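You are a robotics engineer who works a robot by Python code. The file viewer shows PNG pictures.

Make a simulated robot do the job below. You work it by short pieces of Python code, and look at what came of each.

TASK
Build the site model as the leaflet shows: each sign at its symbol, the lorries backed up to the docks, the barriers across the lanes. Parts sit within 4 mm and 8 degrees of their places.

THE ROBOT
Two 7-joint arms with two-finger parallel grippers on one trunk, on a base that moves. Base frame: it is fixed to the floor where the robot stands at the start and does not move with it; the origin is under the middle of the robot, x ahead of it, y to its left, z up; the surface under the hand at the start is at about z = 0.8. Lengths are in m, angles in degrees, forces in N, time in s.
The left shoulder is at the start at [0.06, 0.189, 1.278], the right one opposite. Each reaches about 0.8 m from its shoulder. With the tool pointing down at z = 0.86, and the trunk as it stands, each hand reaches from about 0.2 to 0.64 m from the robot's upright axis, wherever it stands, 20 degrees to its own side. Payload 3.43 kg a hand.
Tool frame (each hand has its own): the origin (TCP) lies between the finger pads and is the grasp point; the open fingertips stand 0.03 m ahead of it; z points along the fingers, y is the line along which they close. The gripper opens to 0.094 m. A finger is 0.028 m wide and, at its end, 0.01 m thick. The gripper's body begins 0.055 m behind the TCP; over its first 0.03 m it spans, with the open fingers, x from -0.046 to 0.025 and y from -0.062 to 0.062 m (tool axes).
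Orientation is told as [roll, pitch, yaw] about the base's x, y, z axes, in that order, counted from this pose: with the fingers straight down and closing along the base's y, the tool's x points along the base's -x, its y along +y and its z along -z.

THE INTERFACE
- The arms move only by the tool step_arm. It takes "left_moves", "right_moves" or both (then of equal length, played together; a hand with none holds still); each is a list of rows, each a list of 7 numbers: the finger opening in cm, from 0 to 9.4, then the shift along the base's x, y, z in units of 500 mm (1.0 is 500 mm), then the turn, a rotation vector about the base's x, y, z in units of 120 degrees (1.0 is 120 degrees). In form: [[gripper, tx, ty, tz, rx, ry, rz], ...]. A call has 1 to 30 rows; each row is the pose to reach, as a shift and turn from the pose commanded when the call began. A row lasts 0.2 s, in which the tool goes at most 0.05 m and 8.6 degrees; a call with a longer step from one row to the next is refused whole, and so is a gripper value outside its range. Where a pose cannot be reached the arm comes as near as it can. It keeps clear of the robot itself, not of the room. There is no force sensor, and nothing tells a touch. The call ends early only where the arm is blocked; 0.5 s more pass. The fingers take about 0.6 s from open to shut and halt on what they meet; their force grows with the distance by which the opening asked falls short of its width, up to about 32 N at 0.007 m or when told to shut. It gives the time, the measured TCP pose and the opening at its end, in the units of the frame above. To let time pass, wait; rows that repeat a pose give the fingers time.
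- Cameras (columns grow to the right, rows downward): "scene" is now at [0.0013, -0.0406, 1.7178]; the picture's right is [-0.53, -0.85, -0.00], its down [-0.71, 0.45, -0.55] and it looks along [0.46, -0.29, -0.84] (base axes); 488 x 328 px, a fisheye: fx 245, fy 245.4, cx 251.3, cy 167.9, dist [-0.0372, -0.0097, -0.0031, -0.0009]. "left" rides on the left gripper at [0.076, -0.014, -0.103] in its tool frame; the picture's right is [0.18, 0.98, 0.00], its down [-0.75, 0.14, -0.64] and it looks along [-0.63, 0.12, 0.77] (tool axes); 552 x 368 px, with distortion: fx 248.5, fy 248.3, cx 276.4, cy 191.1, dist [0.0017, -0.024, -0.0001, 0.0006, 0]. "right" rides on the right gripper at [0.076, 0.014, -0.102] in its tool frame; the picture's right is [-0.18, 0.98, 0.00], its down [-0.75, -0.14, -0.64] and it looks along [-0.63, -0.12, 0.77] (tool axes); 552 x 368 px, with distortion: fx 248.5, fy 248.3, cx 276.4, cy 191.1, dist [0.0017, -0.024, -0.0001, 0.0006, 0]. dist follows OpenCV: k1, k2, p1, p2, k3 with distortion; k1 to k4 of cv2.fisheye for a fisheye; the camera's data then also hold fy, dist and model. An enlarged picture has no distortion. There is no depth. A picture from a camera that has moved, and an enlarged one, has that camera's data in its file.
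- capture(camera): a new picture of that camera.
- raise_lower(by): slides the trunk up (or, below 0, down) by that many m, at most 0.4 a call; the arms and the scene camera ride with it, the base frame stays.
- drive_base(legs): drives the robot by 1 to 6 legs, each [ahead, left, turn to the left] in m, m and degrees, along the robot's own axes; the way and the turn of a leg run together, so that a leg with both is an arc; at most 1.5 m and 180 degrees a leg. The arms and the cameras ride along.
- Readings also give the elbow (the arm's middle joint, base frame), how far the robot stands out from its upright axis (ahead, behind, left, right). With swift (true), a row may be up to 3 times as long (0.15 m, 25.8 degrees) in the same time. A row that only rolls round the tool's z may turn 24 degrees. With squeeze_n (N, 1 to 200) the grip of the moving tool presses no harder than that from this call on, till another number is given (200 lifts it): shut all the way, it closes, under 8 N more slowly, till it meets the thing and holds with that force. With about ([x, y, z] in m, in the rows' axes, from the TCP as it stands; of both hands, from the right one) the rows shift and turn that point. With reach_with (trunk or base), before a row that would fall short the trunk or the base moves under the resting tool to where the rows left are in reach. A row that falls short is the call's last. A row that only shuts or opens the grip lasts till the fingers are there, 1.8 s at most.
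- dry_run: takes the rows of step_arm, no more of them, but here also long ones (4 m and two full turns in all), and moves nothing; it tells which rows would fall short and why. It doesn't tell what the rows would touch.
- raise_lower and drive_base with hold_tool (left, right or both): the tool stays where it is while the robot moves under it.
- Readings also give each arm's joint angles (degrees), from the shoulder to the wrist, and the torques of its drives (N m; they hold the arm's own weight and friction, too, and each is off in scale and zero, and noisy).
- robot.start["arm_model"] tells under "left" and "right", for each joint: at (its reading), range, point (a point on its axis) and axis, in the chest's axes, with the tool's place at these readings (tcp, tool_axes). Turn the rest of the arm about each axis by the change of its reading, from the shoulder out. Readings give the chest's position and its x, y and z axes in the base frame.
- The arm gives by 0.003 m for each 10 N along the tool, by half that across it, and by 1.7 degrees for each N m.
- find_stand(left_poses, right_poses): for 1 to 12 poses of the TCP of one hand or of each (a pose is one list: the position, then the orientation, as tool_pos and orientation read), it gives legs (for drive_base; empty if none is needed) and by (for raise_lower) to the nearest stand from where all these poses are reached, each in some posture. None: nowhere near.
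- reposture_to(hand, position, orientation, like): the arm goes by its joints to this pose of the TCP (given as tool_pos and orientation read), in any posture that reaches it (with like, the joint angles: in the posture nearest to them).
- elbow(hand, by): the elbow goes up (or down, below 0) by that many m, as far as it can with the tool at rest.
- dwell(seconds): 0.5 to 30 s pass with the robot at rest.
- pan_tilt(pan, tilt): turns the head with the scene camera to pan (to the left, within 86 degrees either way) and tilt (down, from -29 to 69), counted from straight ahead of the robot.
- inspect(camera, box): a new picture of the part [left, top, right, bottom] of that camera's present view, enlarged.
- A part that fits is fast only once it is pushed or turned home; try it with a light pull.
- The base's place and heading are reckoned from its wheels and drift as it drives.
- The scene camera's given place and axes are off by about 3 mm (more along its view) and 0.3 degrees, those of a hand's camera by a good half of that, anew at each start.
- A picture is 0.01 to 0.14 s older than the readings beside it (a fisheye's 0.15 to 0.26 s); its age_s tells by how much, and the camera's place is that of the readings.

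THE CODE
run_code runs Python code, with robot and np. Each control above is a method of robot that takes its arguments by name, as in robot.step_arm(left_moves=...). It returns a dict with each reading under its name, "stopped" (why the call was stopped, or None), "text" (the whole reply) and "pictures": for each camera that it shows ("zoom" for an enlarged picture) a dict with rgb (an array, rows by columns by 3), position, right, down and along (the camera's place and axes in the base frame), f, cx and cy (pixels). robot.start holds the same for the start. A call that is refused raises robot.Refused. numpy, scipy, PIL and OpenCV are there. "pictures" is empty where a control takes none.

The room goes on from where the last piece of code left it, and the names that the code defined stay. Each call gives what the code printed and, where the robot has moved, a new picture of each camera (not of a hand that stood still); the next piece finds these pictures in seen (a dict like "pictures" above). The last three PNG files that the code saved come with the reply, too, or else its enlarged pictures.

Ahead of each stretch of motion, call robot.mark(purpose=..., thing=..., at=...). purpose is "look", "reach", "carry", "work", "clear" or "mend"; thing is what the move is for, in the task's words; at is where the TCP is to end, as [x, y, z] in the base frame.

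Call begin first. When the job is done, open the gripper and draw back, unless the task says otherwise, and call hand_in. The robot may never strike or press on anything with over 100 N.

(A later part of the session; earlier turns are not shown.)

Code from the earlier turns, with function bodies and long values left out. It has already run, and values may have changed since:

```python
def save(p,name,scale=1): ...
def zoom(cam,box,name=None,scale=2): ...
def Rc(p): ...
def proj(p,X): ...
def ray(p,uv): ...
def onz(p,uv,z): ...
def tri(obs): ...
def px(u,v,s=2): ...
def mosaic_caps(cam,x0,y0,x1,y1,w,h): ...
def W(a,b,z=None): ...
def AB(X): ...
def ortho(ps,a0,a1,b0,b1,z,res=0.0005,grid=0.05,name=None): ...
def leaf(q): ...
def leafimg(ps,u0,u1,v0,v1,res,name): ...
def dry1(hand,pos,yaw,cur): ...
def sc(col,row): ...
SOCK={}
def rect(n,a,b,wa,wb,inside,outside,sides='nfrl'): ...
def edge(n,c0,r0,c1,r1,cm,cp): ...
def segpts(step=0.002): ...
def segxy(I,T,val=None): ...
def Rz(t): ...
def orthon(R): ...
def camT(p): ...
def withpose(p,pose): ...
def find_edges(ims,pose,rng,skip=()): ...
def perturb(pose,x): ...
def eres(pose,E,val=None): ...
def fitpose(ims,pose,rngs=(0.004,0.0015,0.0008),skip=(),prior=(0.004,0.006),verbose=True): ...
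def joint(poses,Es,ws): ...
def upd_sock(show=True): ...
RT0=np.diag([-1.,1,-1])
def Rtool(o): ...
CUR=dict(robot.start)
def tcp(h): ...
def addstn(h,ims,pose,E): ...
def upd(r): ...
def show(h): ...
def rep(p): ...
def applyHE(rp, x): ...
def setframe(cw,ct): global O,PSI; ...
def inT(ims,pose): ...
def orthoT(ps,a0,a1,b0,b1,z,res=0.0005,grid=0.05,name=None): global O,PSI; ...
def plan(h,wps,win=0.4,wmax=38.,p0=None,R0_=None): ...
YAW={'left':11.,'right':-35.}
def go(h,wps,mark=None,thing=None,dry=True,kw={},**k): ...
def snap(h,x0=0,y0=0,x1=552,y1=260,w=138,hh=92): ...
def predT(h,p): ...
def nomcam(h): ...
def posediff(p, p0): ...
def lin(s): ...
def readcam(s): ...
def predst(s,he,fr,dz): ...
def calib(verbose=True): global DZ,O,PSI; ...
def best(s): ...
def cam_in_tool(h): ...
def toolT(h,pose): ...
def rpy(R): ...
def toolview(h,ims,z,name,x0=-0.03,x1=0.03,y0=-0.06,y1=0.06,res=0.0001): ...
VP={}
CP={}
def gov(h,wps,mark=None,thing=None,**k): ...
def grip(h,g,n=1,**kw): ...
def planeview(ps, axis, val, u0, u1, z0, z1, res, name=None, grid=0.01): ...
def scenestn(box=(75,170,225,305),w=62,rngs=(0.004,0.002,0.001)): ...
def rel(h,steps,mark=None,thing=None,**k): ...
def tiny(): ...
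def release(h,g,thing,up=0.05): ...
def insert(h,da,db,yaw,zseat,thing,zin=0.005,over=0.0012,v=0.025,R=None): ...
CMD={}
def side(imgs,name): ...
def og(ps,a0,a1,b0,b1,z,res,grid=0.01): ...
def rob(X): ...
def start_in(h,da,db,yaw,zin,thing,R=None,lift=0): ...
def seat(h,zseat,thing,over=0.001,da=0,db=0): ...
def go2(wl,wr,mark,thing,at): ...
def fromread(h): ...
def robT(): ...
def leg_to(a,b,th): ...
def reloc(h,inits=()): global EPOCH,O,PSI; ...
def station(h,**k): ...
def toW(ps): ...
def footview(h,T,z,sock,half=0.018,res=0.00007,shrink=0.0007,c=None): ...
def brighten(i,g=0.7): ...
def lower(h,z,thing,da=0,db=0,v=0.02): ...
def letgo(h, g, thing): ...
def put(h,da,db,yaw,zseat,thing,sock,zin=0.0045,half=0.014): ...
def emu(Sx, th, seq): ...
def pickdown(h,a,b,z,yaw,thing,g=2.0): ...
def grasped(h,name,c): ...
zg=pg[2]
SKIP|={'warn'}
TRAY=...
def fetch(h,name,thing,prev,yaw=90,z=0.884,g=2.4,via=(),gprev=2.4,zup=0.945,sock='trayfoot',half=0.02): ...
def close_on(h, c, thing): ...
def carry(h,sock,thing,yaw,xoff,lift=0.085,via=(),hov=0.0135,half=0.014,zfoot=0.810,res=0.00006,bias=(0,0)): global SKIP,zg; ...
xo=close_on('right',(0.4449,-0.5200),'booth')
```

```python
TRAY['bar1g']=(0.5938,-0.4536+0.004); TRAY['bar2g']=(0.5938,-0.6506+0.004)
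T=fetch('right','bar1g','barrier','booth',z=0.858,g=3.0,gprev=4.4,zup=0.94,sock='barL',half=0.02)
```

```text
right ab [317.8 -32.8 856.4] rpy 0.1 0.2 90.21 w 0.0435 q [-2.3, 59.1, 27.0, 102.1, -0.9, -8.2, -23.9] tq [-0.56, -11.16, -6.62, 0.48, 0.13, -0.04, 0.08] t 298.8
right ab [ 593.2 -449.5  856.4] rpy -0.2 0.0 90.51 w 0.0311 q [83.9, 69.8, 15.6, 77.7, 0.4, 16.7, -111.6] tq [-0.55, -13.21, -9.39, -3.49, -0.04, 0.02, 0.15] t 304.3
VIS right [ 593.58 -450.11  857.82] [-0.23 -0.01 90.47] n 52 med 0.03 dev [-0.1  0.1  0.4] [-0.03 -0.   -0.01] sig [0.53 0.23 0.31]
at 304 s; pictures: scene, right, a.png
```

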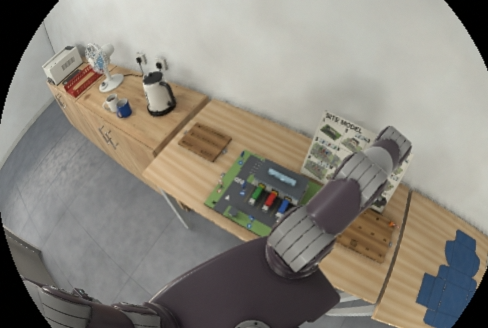

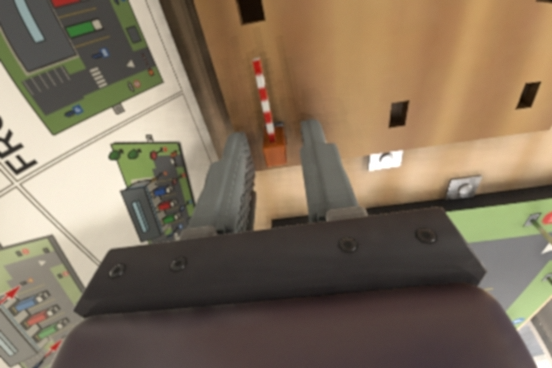

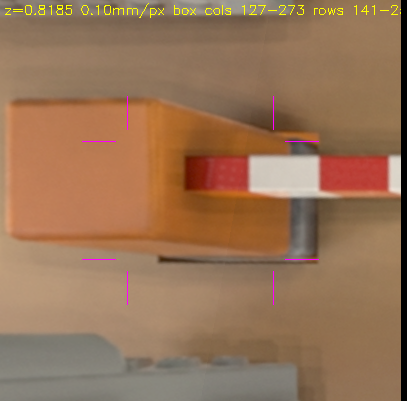

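```python
xo=close_on('right',(0.594,-0.4531),'barrier')
T=carry('right','barL','barrier',90,xo,lift=0.092,half=0.016,res=0.00007)
```

```text
right ab [ 593.2 -449.5  856.5] rpy -0.2 0.0 90.51 w 0.0107 q [83.9, 69.7, 15.6, 77.7, 0.3, 16.8, -111.5] tq [-0.02, -13.52, -9.28, -3.26, 0.01, 0.05, 0.15] t 305.5
right ab [320.8  64.1 870.9] rpy -0.2 0.0 90.51 w 0.0107 q [-8.3, 60.3, 23.1, 86.1, -1.0, 10.4, -18.0] tq [0.25, -13.12, -8.32, -2.31, -0.15, 0.04, 0.18] t 311.4
VIS right [319.47  64.08 872.04] [-0.18  0.02 90.52] n 283 med 0.03 dev [-0.   0.  -0.4] [-0.01  0.08 -0.02] sig [0.17 0.19 0.21]
cam [ 0.3063 -0.0107  0.9745] kinematic guess da,db [0.01 0.08]
at 311 s; pictures: scene, right, a.png
```

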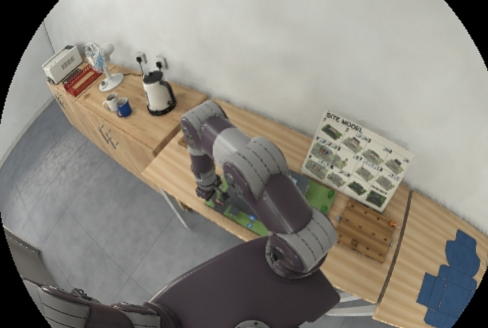

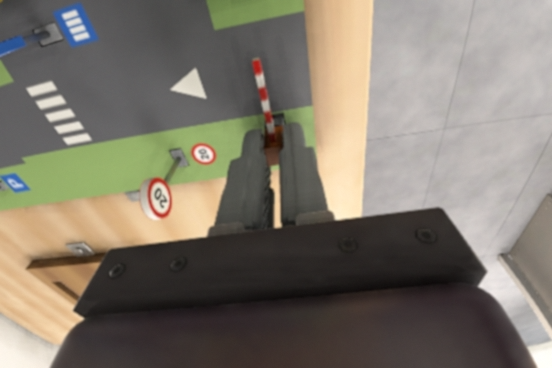

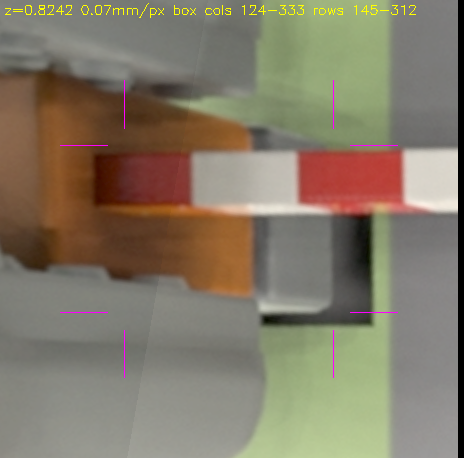

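```python
T=put('right',-0.1,0.0,89.7,zg,'barrier','barL',half=0.016)
```

```text
right ab [319.3  63.9 860.3] rpy -0.2 0.3 90.01 w 0.0107 q [-8.4, 62.0, 23.0, 84.6, -1.3, 10.4, -17.1] tq [-0.16, -13.43, -9.37, -2.69, 0.03, -0.11, 0.11] t 312.7
VIS right [319.37  64.02 862.44] [-0.18  0.24 89.97] n 266 med 0.04 dev [ 0.4 -0.2  0.3] [ 0.02 -0.03 -0.  ] sig [0.16 0.18 0.2 ]
actual-asked mm [-0.   -0.06  0.12]
right ab [319.   63.8 856.5] rpy -0.2 0.3 90.01 w 0.0107 q [-8.3, 63.0, 23.0, 83.8, -1.4, 10.2, -17.1] tq [-0.2, -10.84, -8.15, -2.88, -0.01, -0.14, 0.15] t 313.7
VIS right [319.29  63.95 857.87] [-0.19  0.19 89.98] n 257 med 0.03 dev [ 0.4 -0.1 -0.7] [ 0.01  0.01 -0.02] sig [0.16 0.17 0.2 ]
actual-asked mm [-0.08 -0.13  1.25]
above seat by 0.1
at 314 s; pictures: scene, right, a.png
```

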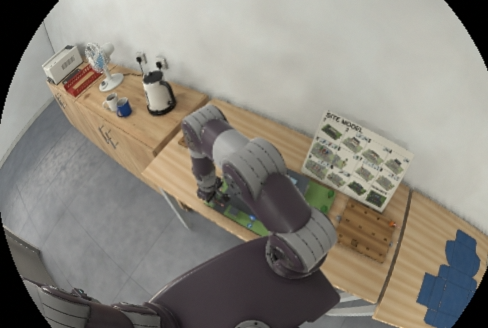

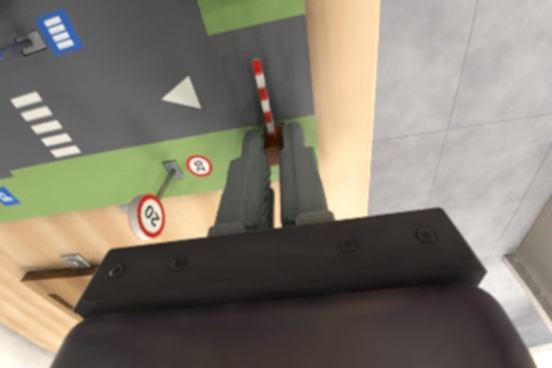

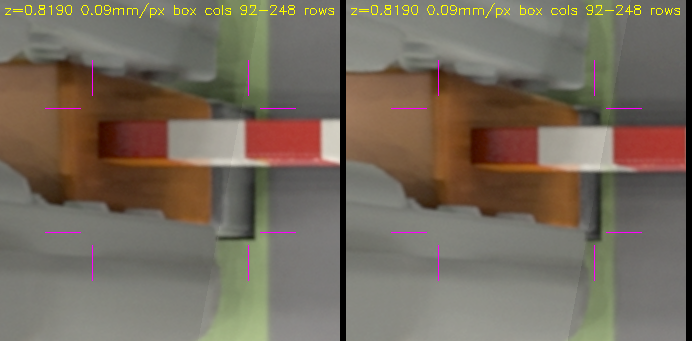

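```python
YAW['right']=90; CMD['right']=(CMD['right'][0],Rz(np.radians(90))@RT0)
T=fetch('right','bar2g','barrier','barrier',z=0.858,g=3.0,gprev=2.8,zup=0.94,sock='barL',half=0.02)
p=VP['right'][0]; s=SOCK['barR']
def barpath(p,t): return [((p[0],p[1],p[2]+0.016),90,0,0.05),((p[0]-0.005,p[1]+0.005,p[2]+0.07),72,0,0.14),((0.43,-0.43,0.952),-62,0,0.22),((t[0],t[1],0.945),-90,0,0.22),((t[0],t[1],p[2]+0.03),-90,0,0.12),((t[0],t[1],p[2]+0.0135),-90,0,0.05)]
rows,_=plan('right',barpath(p,(s[0],s[1]-0.004)),wmax=41.5,p0=p,R0_=VP['right'][1]); print(len(rows),robot.dry_run(right_moves=rows)['text'][:400])
```

```text
right ab [319.1  63.8 854.2] rpy -0.1 0.2 90.01 w 0.0276 q [-8.3, 63.2, 23.0, 83.7, -0.5, 10.1, -18.0] tq [-0.2, -12.91, -8.41, -2.17, -0.09, -0.01, 0.23] t 314.6
right ab [ 592.9 -646.9  854.7] rpy 0.1 -0.1 90.01 w 0.029 q [104.4, 87.7, 6.6, 42.1, 0.1, 43.7, -131.3] tq [-0.46, -15.42, -10.98, -5.91, 0.0, -0.07, 0.17] t 321.3
VIS right [ 594.11 -647.21  856.86] [ 0.16 -0.17 90.05] n 23 med 0.14 dev [ 0.6 -0.6 -0.3] [0.02 0.03 0.  ] sig [0.57 0.61 0.47]
30 right hand would fall short: row 26, 27, 28, 29, 30 (row 26: joint 3, 7 at its end (1 is at the shoulder); short by 0.007 m and 108.0 degrees; another posture of the arm reaches the last pose; with reach_with the robot looks for a place from which the rows are in reach)
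at 321 s; pictures: scene, right, a.png
```

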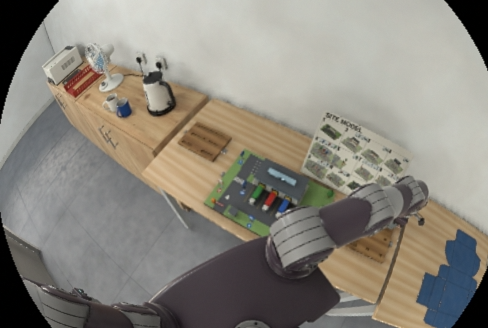

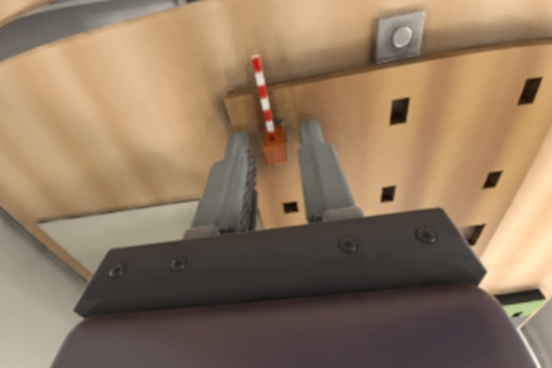

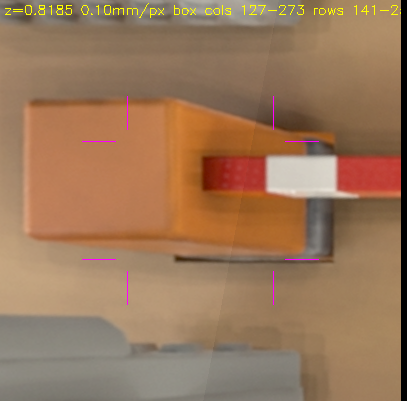

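```python
print(np.round([r_[4:] for r_ in rows[22:28]],3).tolist())
_plan=plan
def plan(h,wps,**k):
    rows,y=_plan(h,wps,**k); prev=np.zeros(3)
    for r_ in rows:
        v=np.array(r_[4:]); n=np.linalg.norm(v)
        if n>1e-9:
            alt=v/n*(n-3.0)
            if np.linalg.norm(alt-prev)<np.linalg.norm(v-prev): v=alt
        r_[4:]=[float(x) for x in v]; prev=v
    return rows,y
rows,_=plan('right',barpath(p,(s[0],s[1]-0.004)),wmax=41.5,p0=p,R0_=VP['right'][1]); print(len(rows),np.round([r_[6] for r_ in rows],3),robot.dry_run(right_moves=rows)['text'][:400]); tiny()
```

```text
[[-0.0, -0.0, -1.376], [-0.0, -0.0, -1.443], [-0.0, -0.0, -1.487], [0.0, 0.0, 1.5], [0.0, 0.0, 1.5], [0.0, 0.0, 1.5]]
30 [-0.    -0.003 -0.032 -0.092 -0.16  -0.227 -0.295 -0.363 -0.43  -0.498 -0.565 -0.633 -0.701 -0.768 -0.836 -0.903 -0.971 -1.039 -1.106 -1.174 -1.241 -1.309
 -1.376 -1.443 -1.487 -1.5   -1.5   -1.5   -1.5   -1.5  ] every row is in reach
at 321 s; pictures: scene, t.png
```

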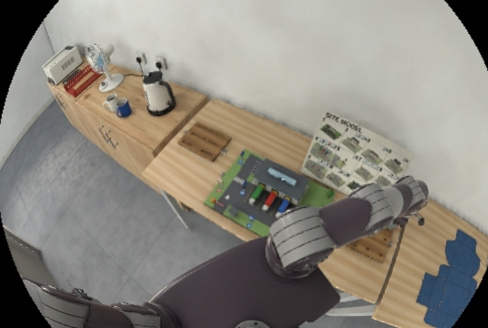

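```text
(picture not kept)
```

```python
xo=close_on('right',(0.59405,-0.6516),'barrier'); p=VP['right'][0].copy(); zg=p[2]; print(xo)
t=(s[0],s[1]-xo); SKIP|={'barR'}
gov('right',barpath(p,t),'carry','barrier',wmax=41.5)
T=station('right',box=(0,0,552,330)); zb=VP['right'][0][2]-zg+0.810
side([brighten(footview('right',T,zb,'barR',half=0.016,res=0.00007))],'a.png'); print('cam',CP['right'][1],'kin',(1000*(np.array(t)-VP['right'][0][:2])).round(2))
```

```text
right ab [ 593.7 -647.4  857. ] rpy 0.1 -0.2 90.01 w 0.0109 q [104.3, 87.5, 6.7, 42.3, 0.1, 43.6, -131.3] tq [0.02, -15.67, -11.3, -5.92, -0.03, 0.01, 0.12] t 322.2
0.004387032072565522
right ab [ 319.8 -329.7  869. ] rpy 0.0 -0.2 -89.89 w 0.0109 q [76.5, 38.4, 68.2, 105.8, 0.3, -32.6, 76.3] tq [-0.39, -6.86, -3.83, 3.14, 0.1, -0.01, 0.09] t 329.1
VIS right [ 319.67 -330.13  871.33] [  0.05  -0.19 -89.9 ] n 61 med 0.01 dev [ 0.  -0.   0.5] [0.01 0.02 0.03] sig [0.26 0.23 0.18]
cam [ 0.3329 -0.2551  0.9736] kin [-0.2  -0.91]
at 329 s; pictures: scene, right, a.png
```

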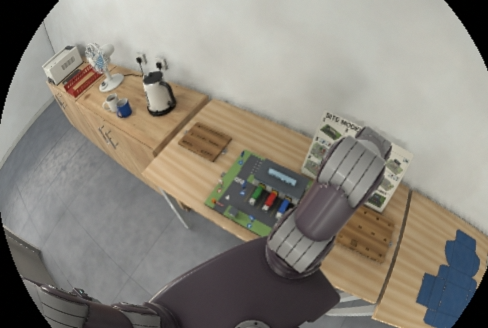

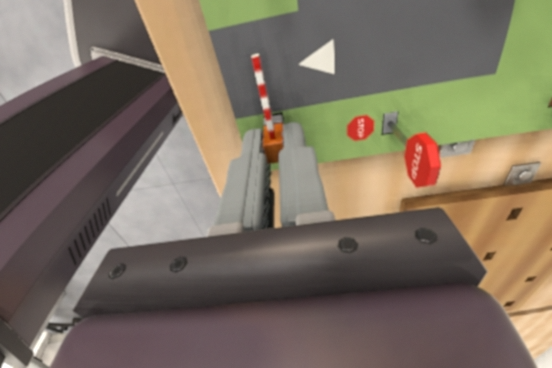

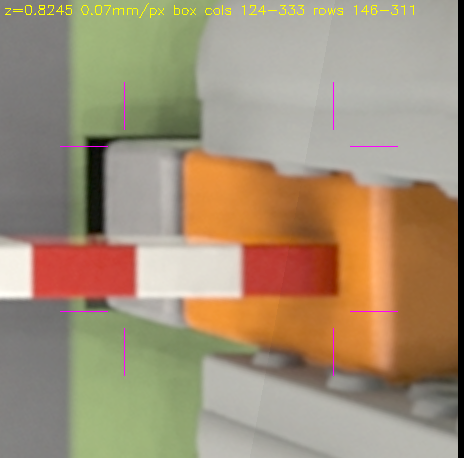

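```python
T=put('right',-0.25,-1.15,-90,zg+0.0003,'barrier','barR',half=0.016)
```

```text
right ab [ 319.4 -332.1  860.1] rpy 0.0 -0.1 -89.89 w 0.0109 q [77.3, 40.7, 68.5, 103.5, 0.0, -32.6, 75.7] tq [0.16, -6.91, -4.12, 2.49, 0.3, -0.12, 0.15] t 330.7
VIS right [ 319.63 -331.19  861.54] [ -0.01  -0.05 -89.89] n 59 med 0.02 dev [-0.   0.3 -0.4] [ 0.01  0.01 -0.02] sig [0.25 0.21 0.18]
actual-asked mm [ 0.21  0.09 -0.12]
right ab [ 318.6 -330.4  856.3] rpy 0.1 -0.1 -89.99 w 0.0109 q [77.3, 41.6, 68.6, 102.5, 0.0, -32.8, 75.7] tq [0.53, -6.46, -3.16, 1.49, 0.26, -0.02, 0.07] t 331.7
VIS right [ 319.02 -331.14  857.95] [  0.06  -0.09 -89.88] n 57 med 0.01 dev [ 0.9 -0.4 -0.5] [-0.01 -0.01  0.08] sig [0.25 0.22 0.17]
actual-asked mm [-0.39  0.14  1.99]
above seat by 0.8
at 332 s; pictures: scene, right, a.png
```

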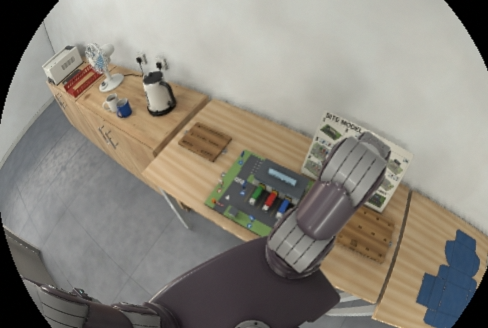

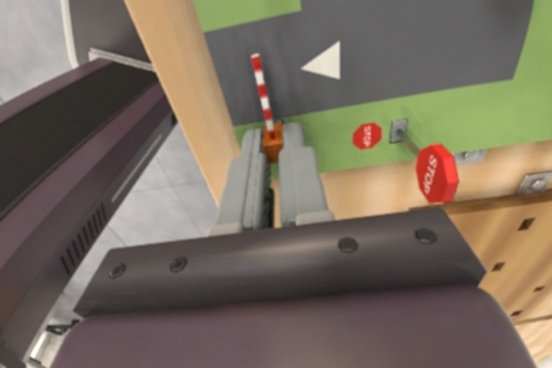

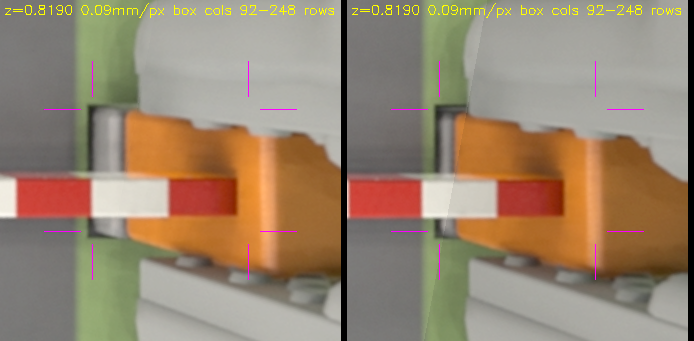

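```python
letgo('right',3.0,'barrier'); p=VP['right'][0]
gov('right',[((p[0],p[1],0.915),-90,3.0,0.10),((p[0]+0.01,p[1]-0.01,0.945),-90,5.0,0.10)],'clear','barrier')
T=station('right',box=(0,0,552,330))
side([og(T,0.28,0.43,-0.39,-0.26,0.819,0.00025,0.02)],'a.png')
```

```text
right ab [ 318.2 -331.   855. ] rpy 0.1 -0.1 -89.98 w 0.0298 q [77.2, 41.6, 68.7, 102.5, 0.0, -33.0, 75.9] tq [-0.25, -6.89, -3.21, 3.14, 0.09, 0.01, 0.15] t 332.3
right ab [ 328.9 -342.5  941.8] rpy 0.2 -0.1 -89.68 w 0.05 q [81.1, 22.2, 60.9, 122.5, -0.1, -25.9, 72.1] tq [-0.33, -6.14, -4.59, 2.25, 0.14, 0.03, 0.08] t 334.0
VIS right [ 328.62 -342.56  945.44] [  0.31  -0.15 -89.81] n 46 med 0.01 dev [0.2 0.  1.3] [-0.06 -0.02 -0.08] sig [0.44 0.35 0.51]
at 334 s; pictures: scene, right, a.png
```

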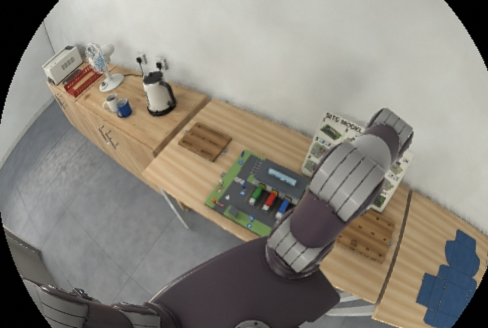

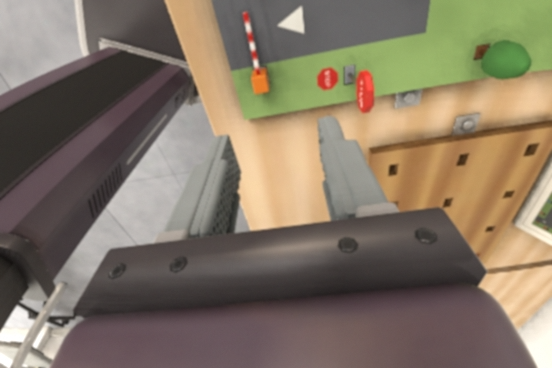

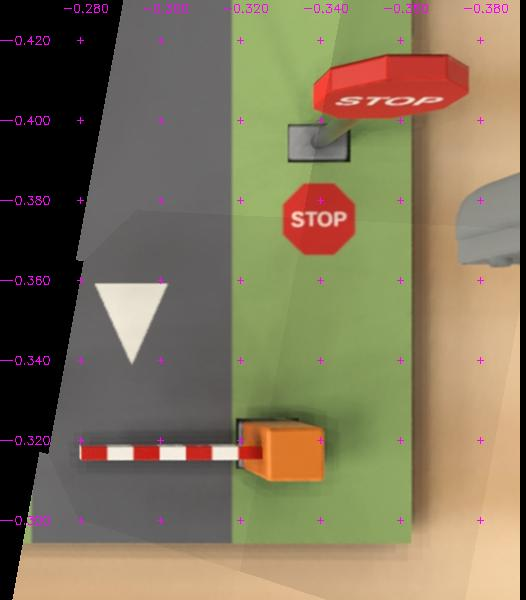

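```python
gov('right',[((0.36,-0.43,0.99),-90,9.4,0.18),((0.36,-0.60,1.04),-90,9.4,0.2)],'clear','site model')
TS=scenestn(box=(195,140,345,250),w=62)
orthoT(TS,0.27,0.68,-0.40,0.14,0.819,0.00045,0,name='a.png')
zf=zoom('scene',[200,135,340,250],'b.png',2.2)
```

```text
right ab [ 361.8 -599.8 1035.5] rpy 0.1 0.1 -89.98 w 0.0938 q [124.5, 24.8, 29.6, 105.7, 0.3, 19.9, 28.4] tq [-0.35, -9.9, -9.08, -3.39, 0.03, 0.04, 0.17] t 337.0
scene n 461 med 0.04 [ 0.0394 -0.2874  1.719 ]
at 337 s; pictures: scene, right, a.png, b.png
```

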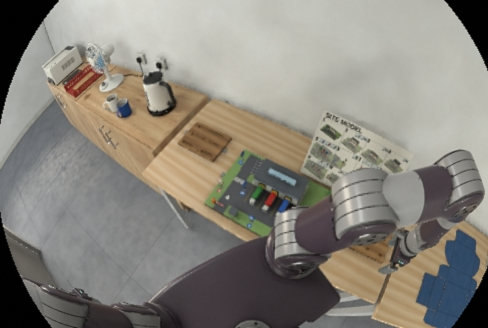

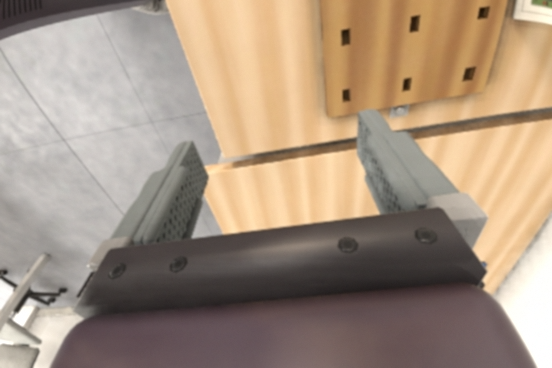

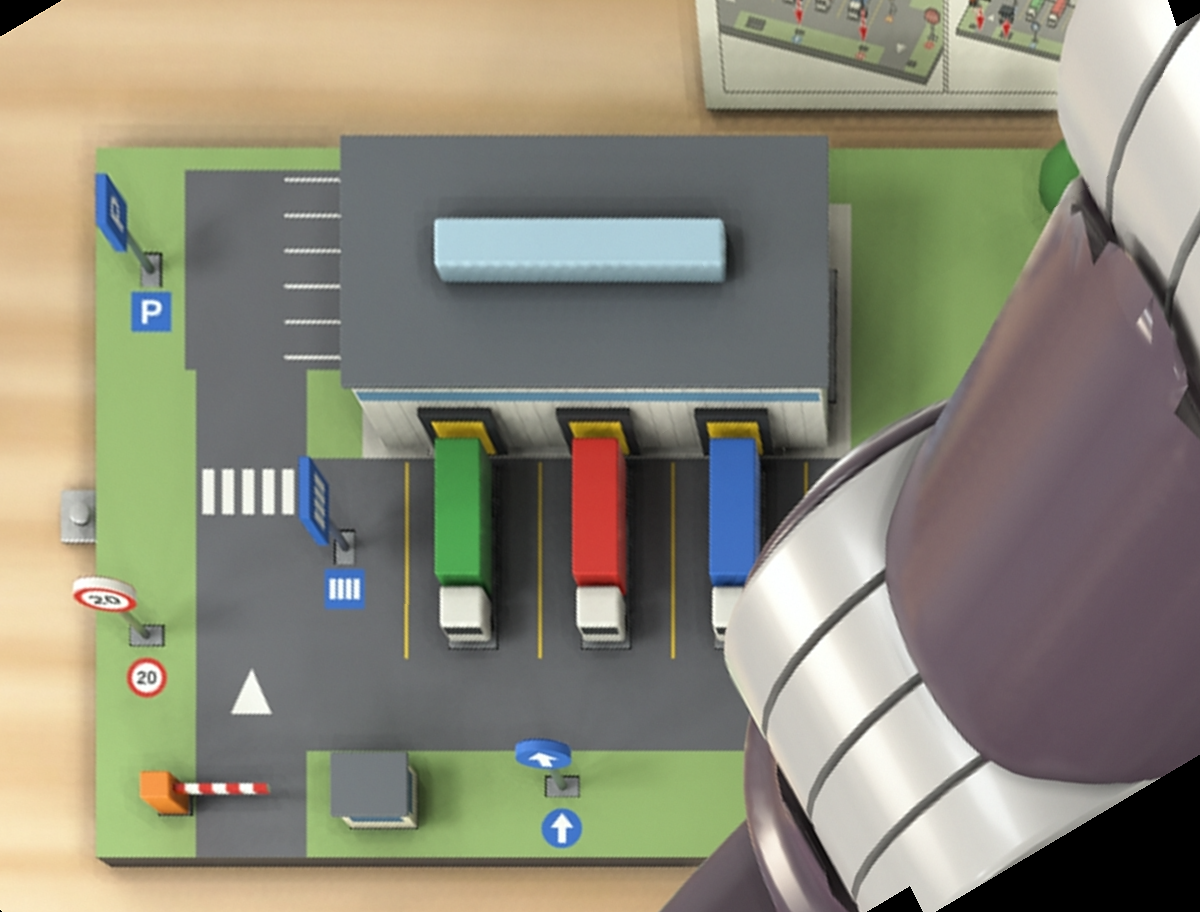

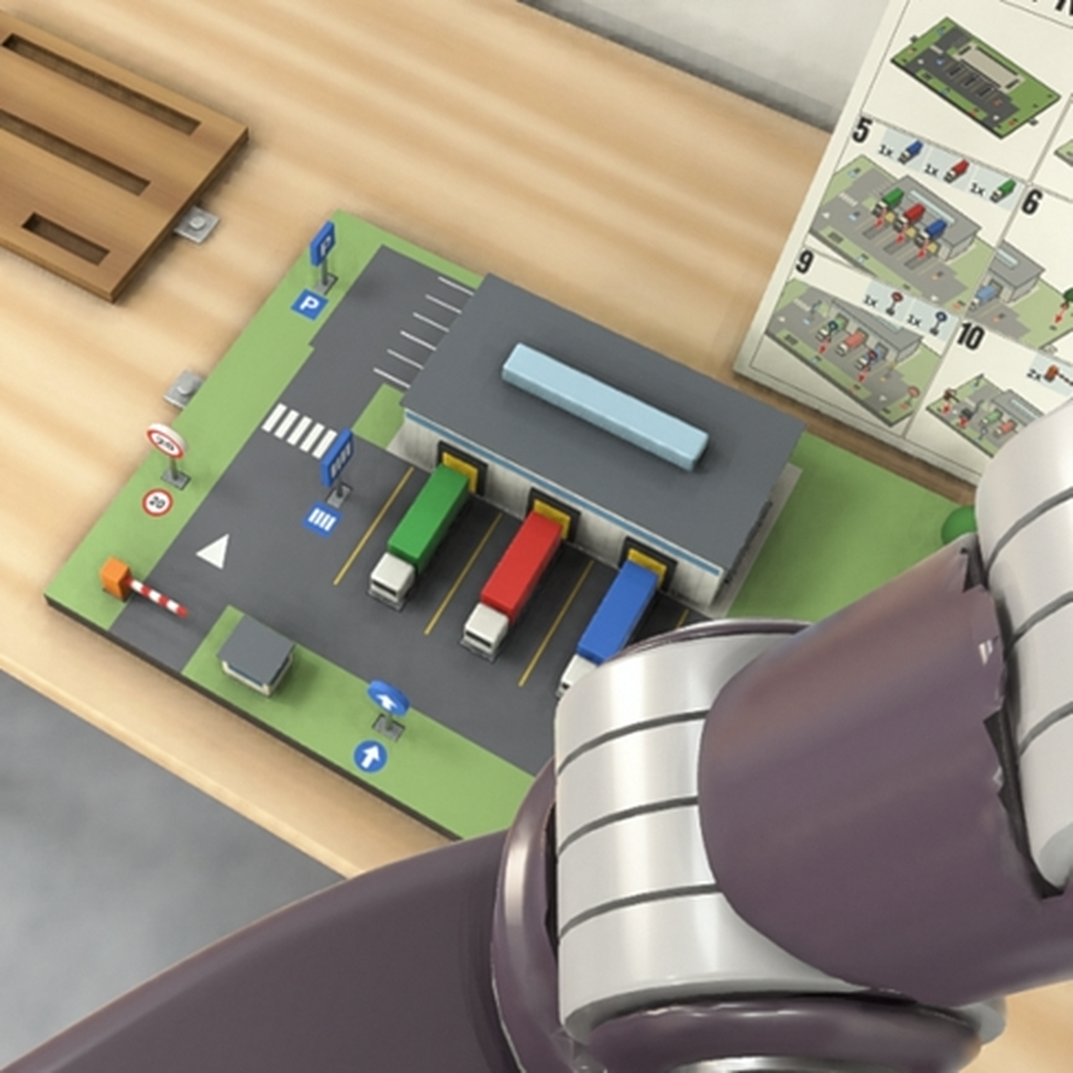

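```python
robot.mark(purpose='look',thing='site model',at=[round(float(v),4) for v in W(0.147,-0.736,1.037)])
r=upd(robot.drive_base(legs=[[0,0,-30]])); print(r['text'].split('\n')[-2:],CUR['right_tool_pos'],CUR['left_tool_pos'])
TS=scenestn(box=(135,140,300,265),w=62,rngs=(0.012,0.007,0.004,0.002,0.001))
orthoT(TS,0.27,0.68,-0.42,0.14,0.819,0.00045,0,name='a.png')
```

```text
['chest axes: [[0.9297, 0.3683, 0.0007], [-0.3683, 0.9297, 0.0001], [-0.0006, -0.0004, 1.0]]', 'head pan, tilt: [-32.3, 56.8]'] [0.0068, -0.7583, 1.0363] [-0.0075, 0.1921, 1.0489]
scene n 577 med 0.09 [ 0.028  -0.3015  1.721 ]
at 339 s; pictures: scene, right, left, a.png
```

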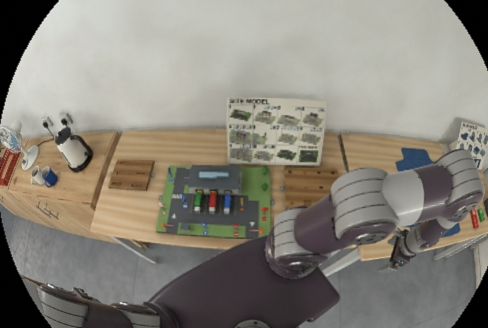

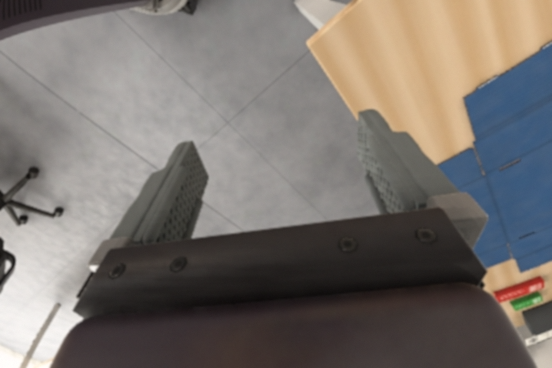

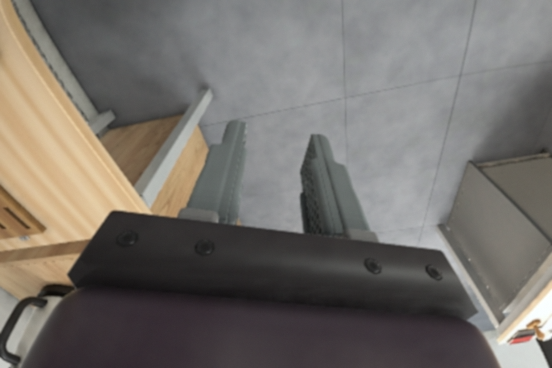

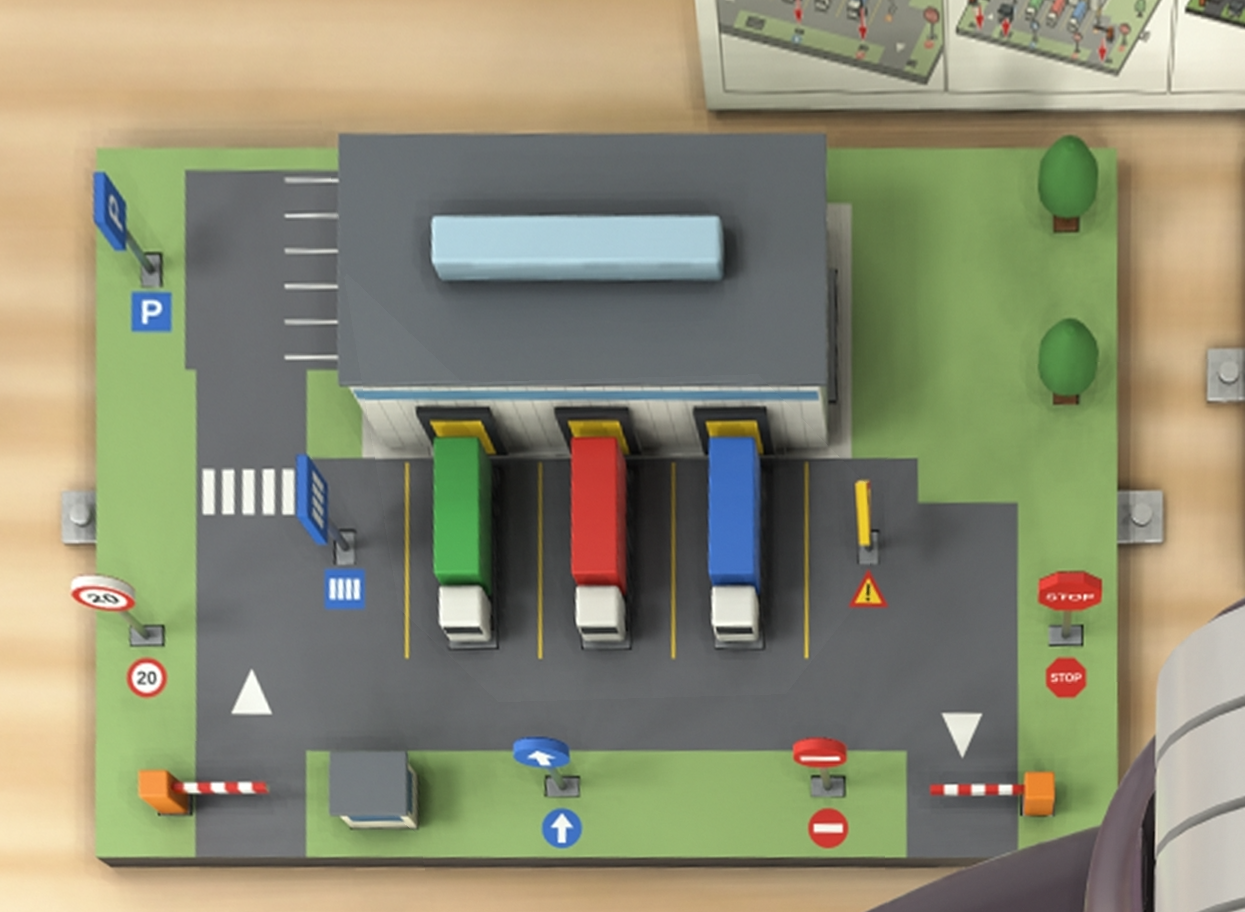

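Request:
hand_in()

```text
Handed in.
```

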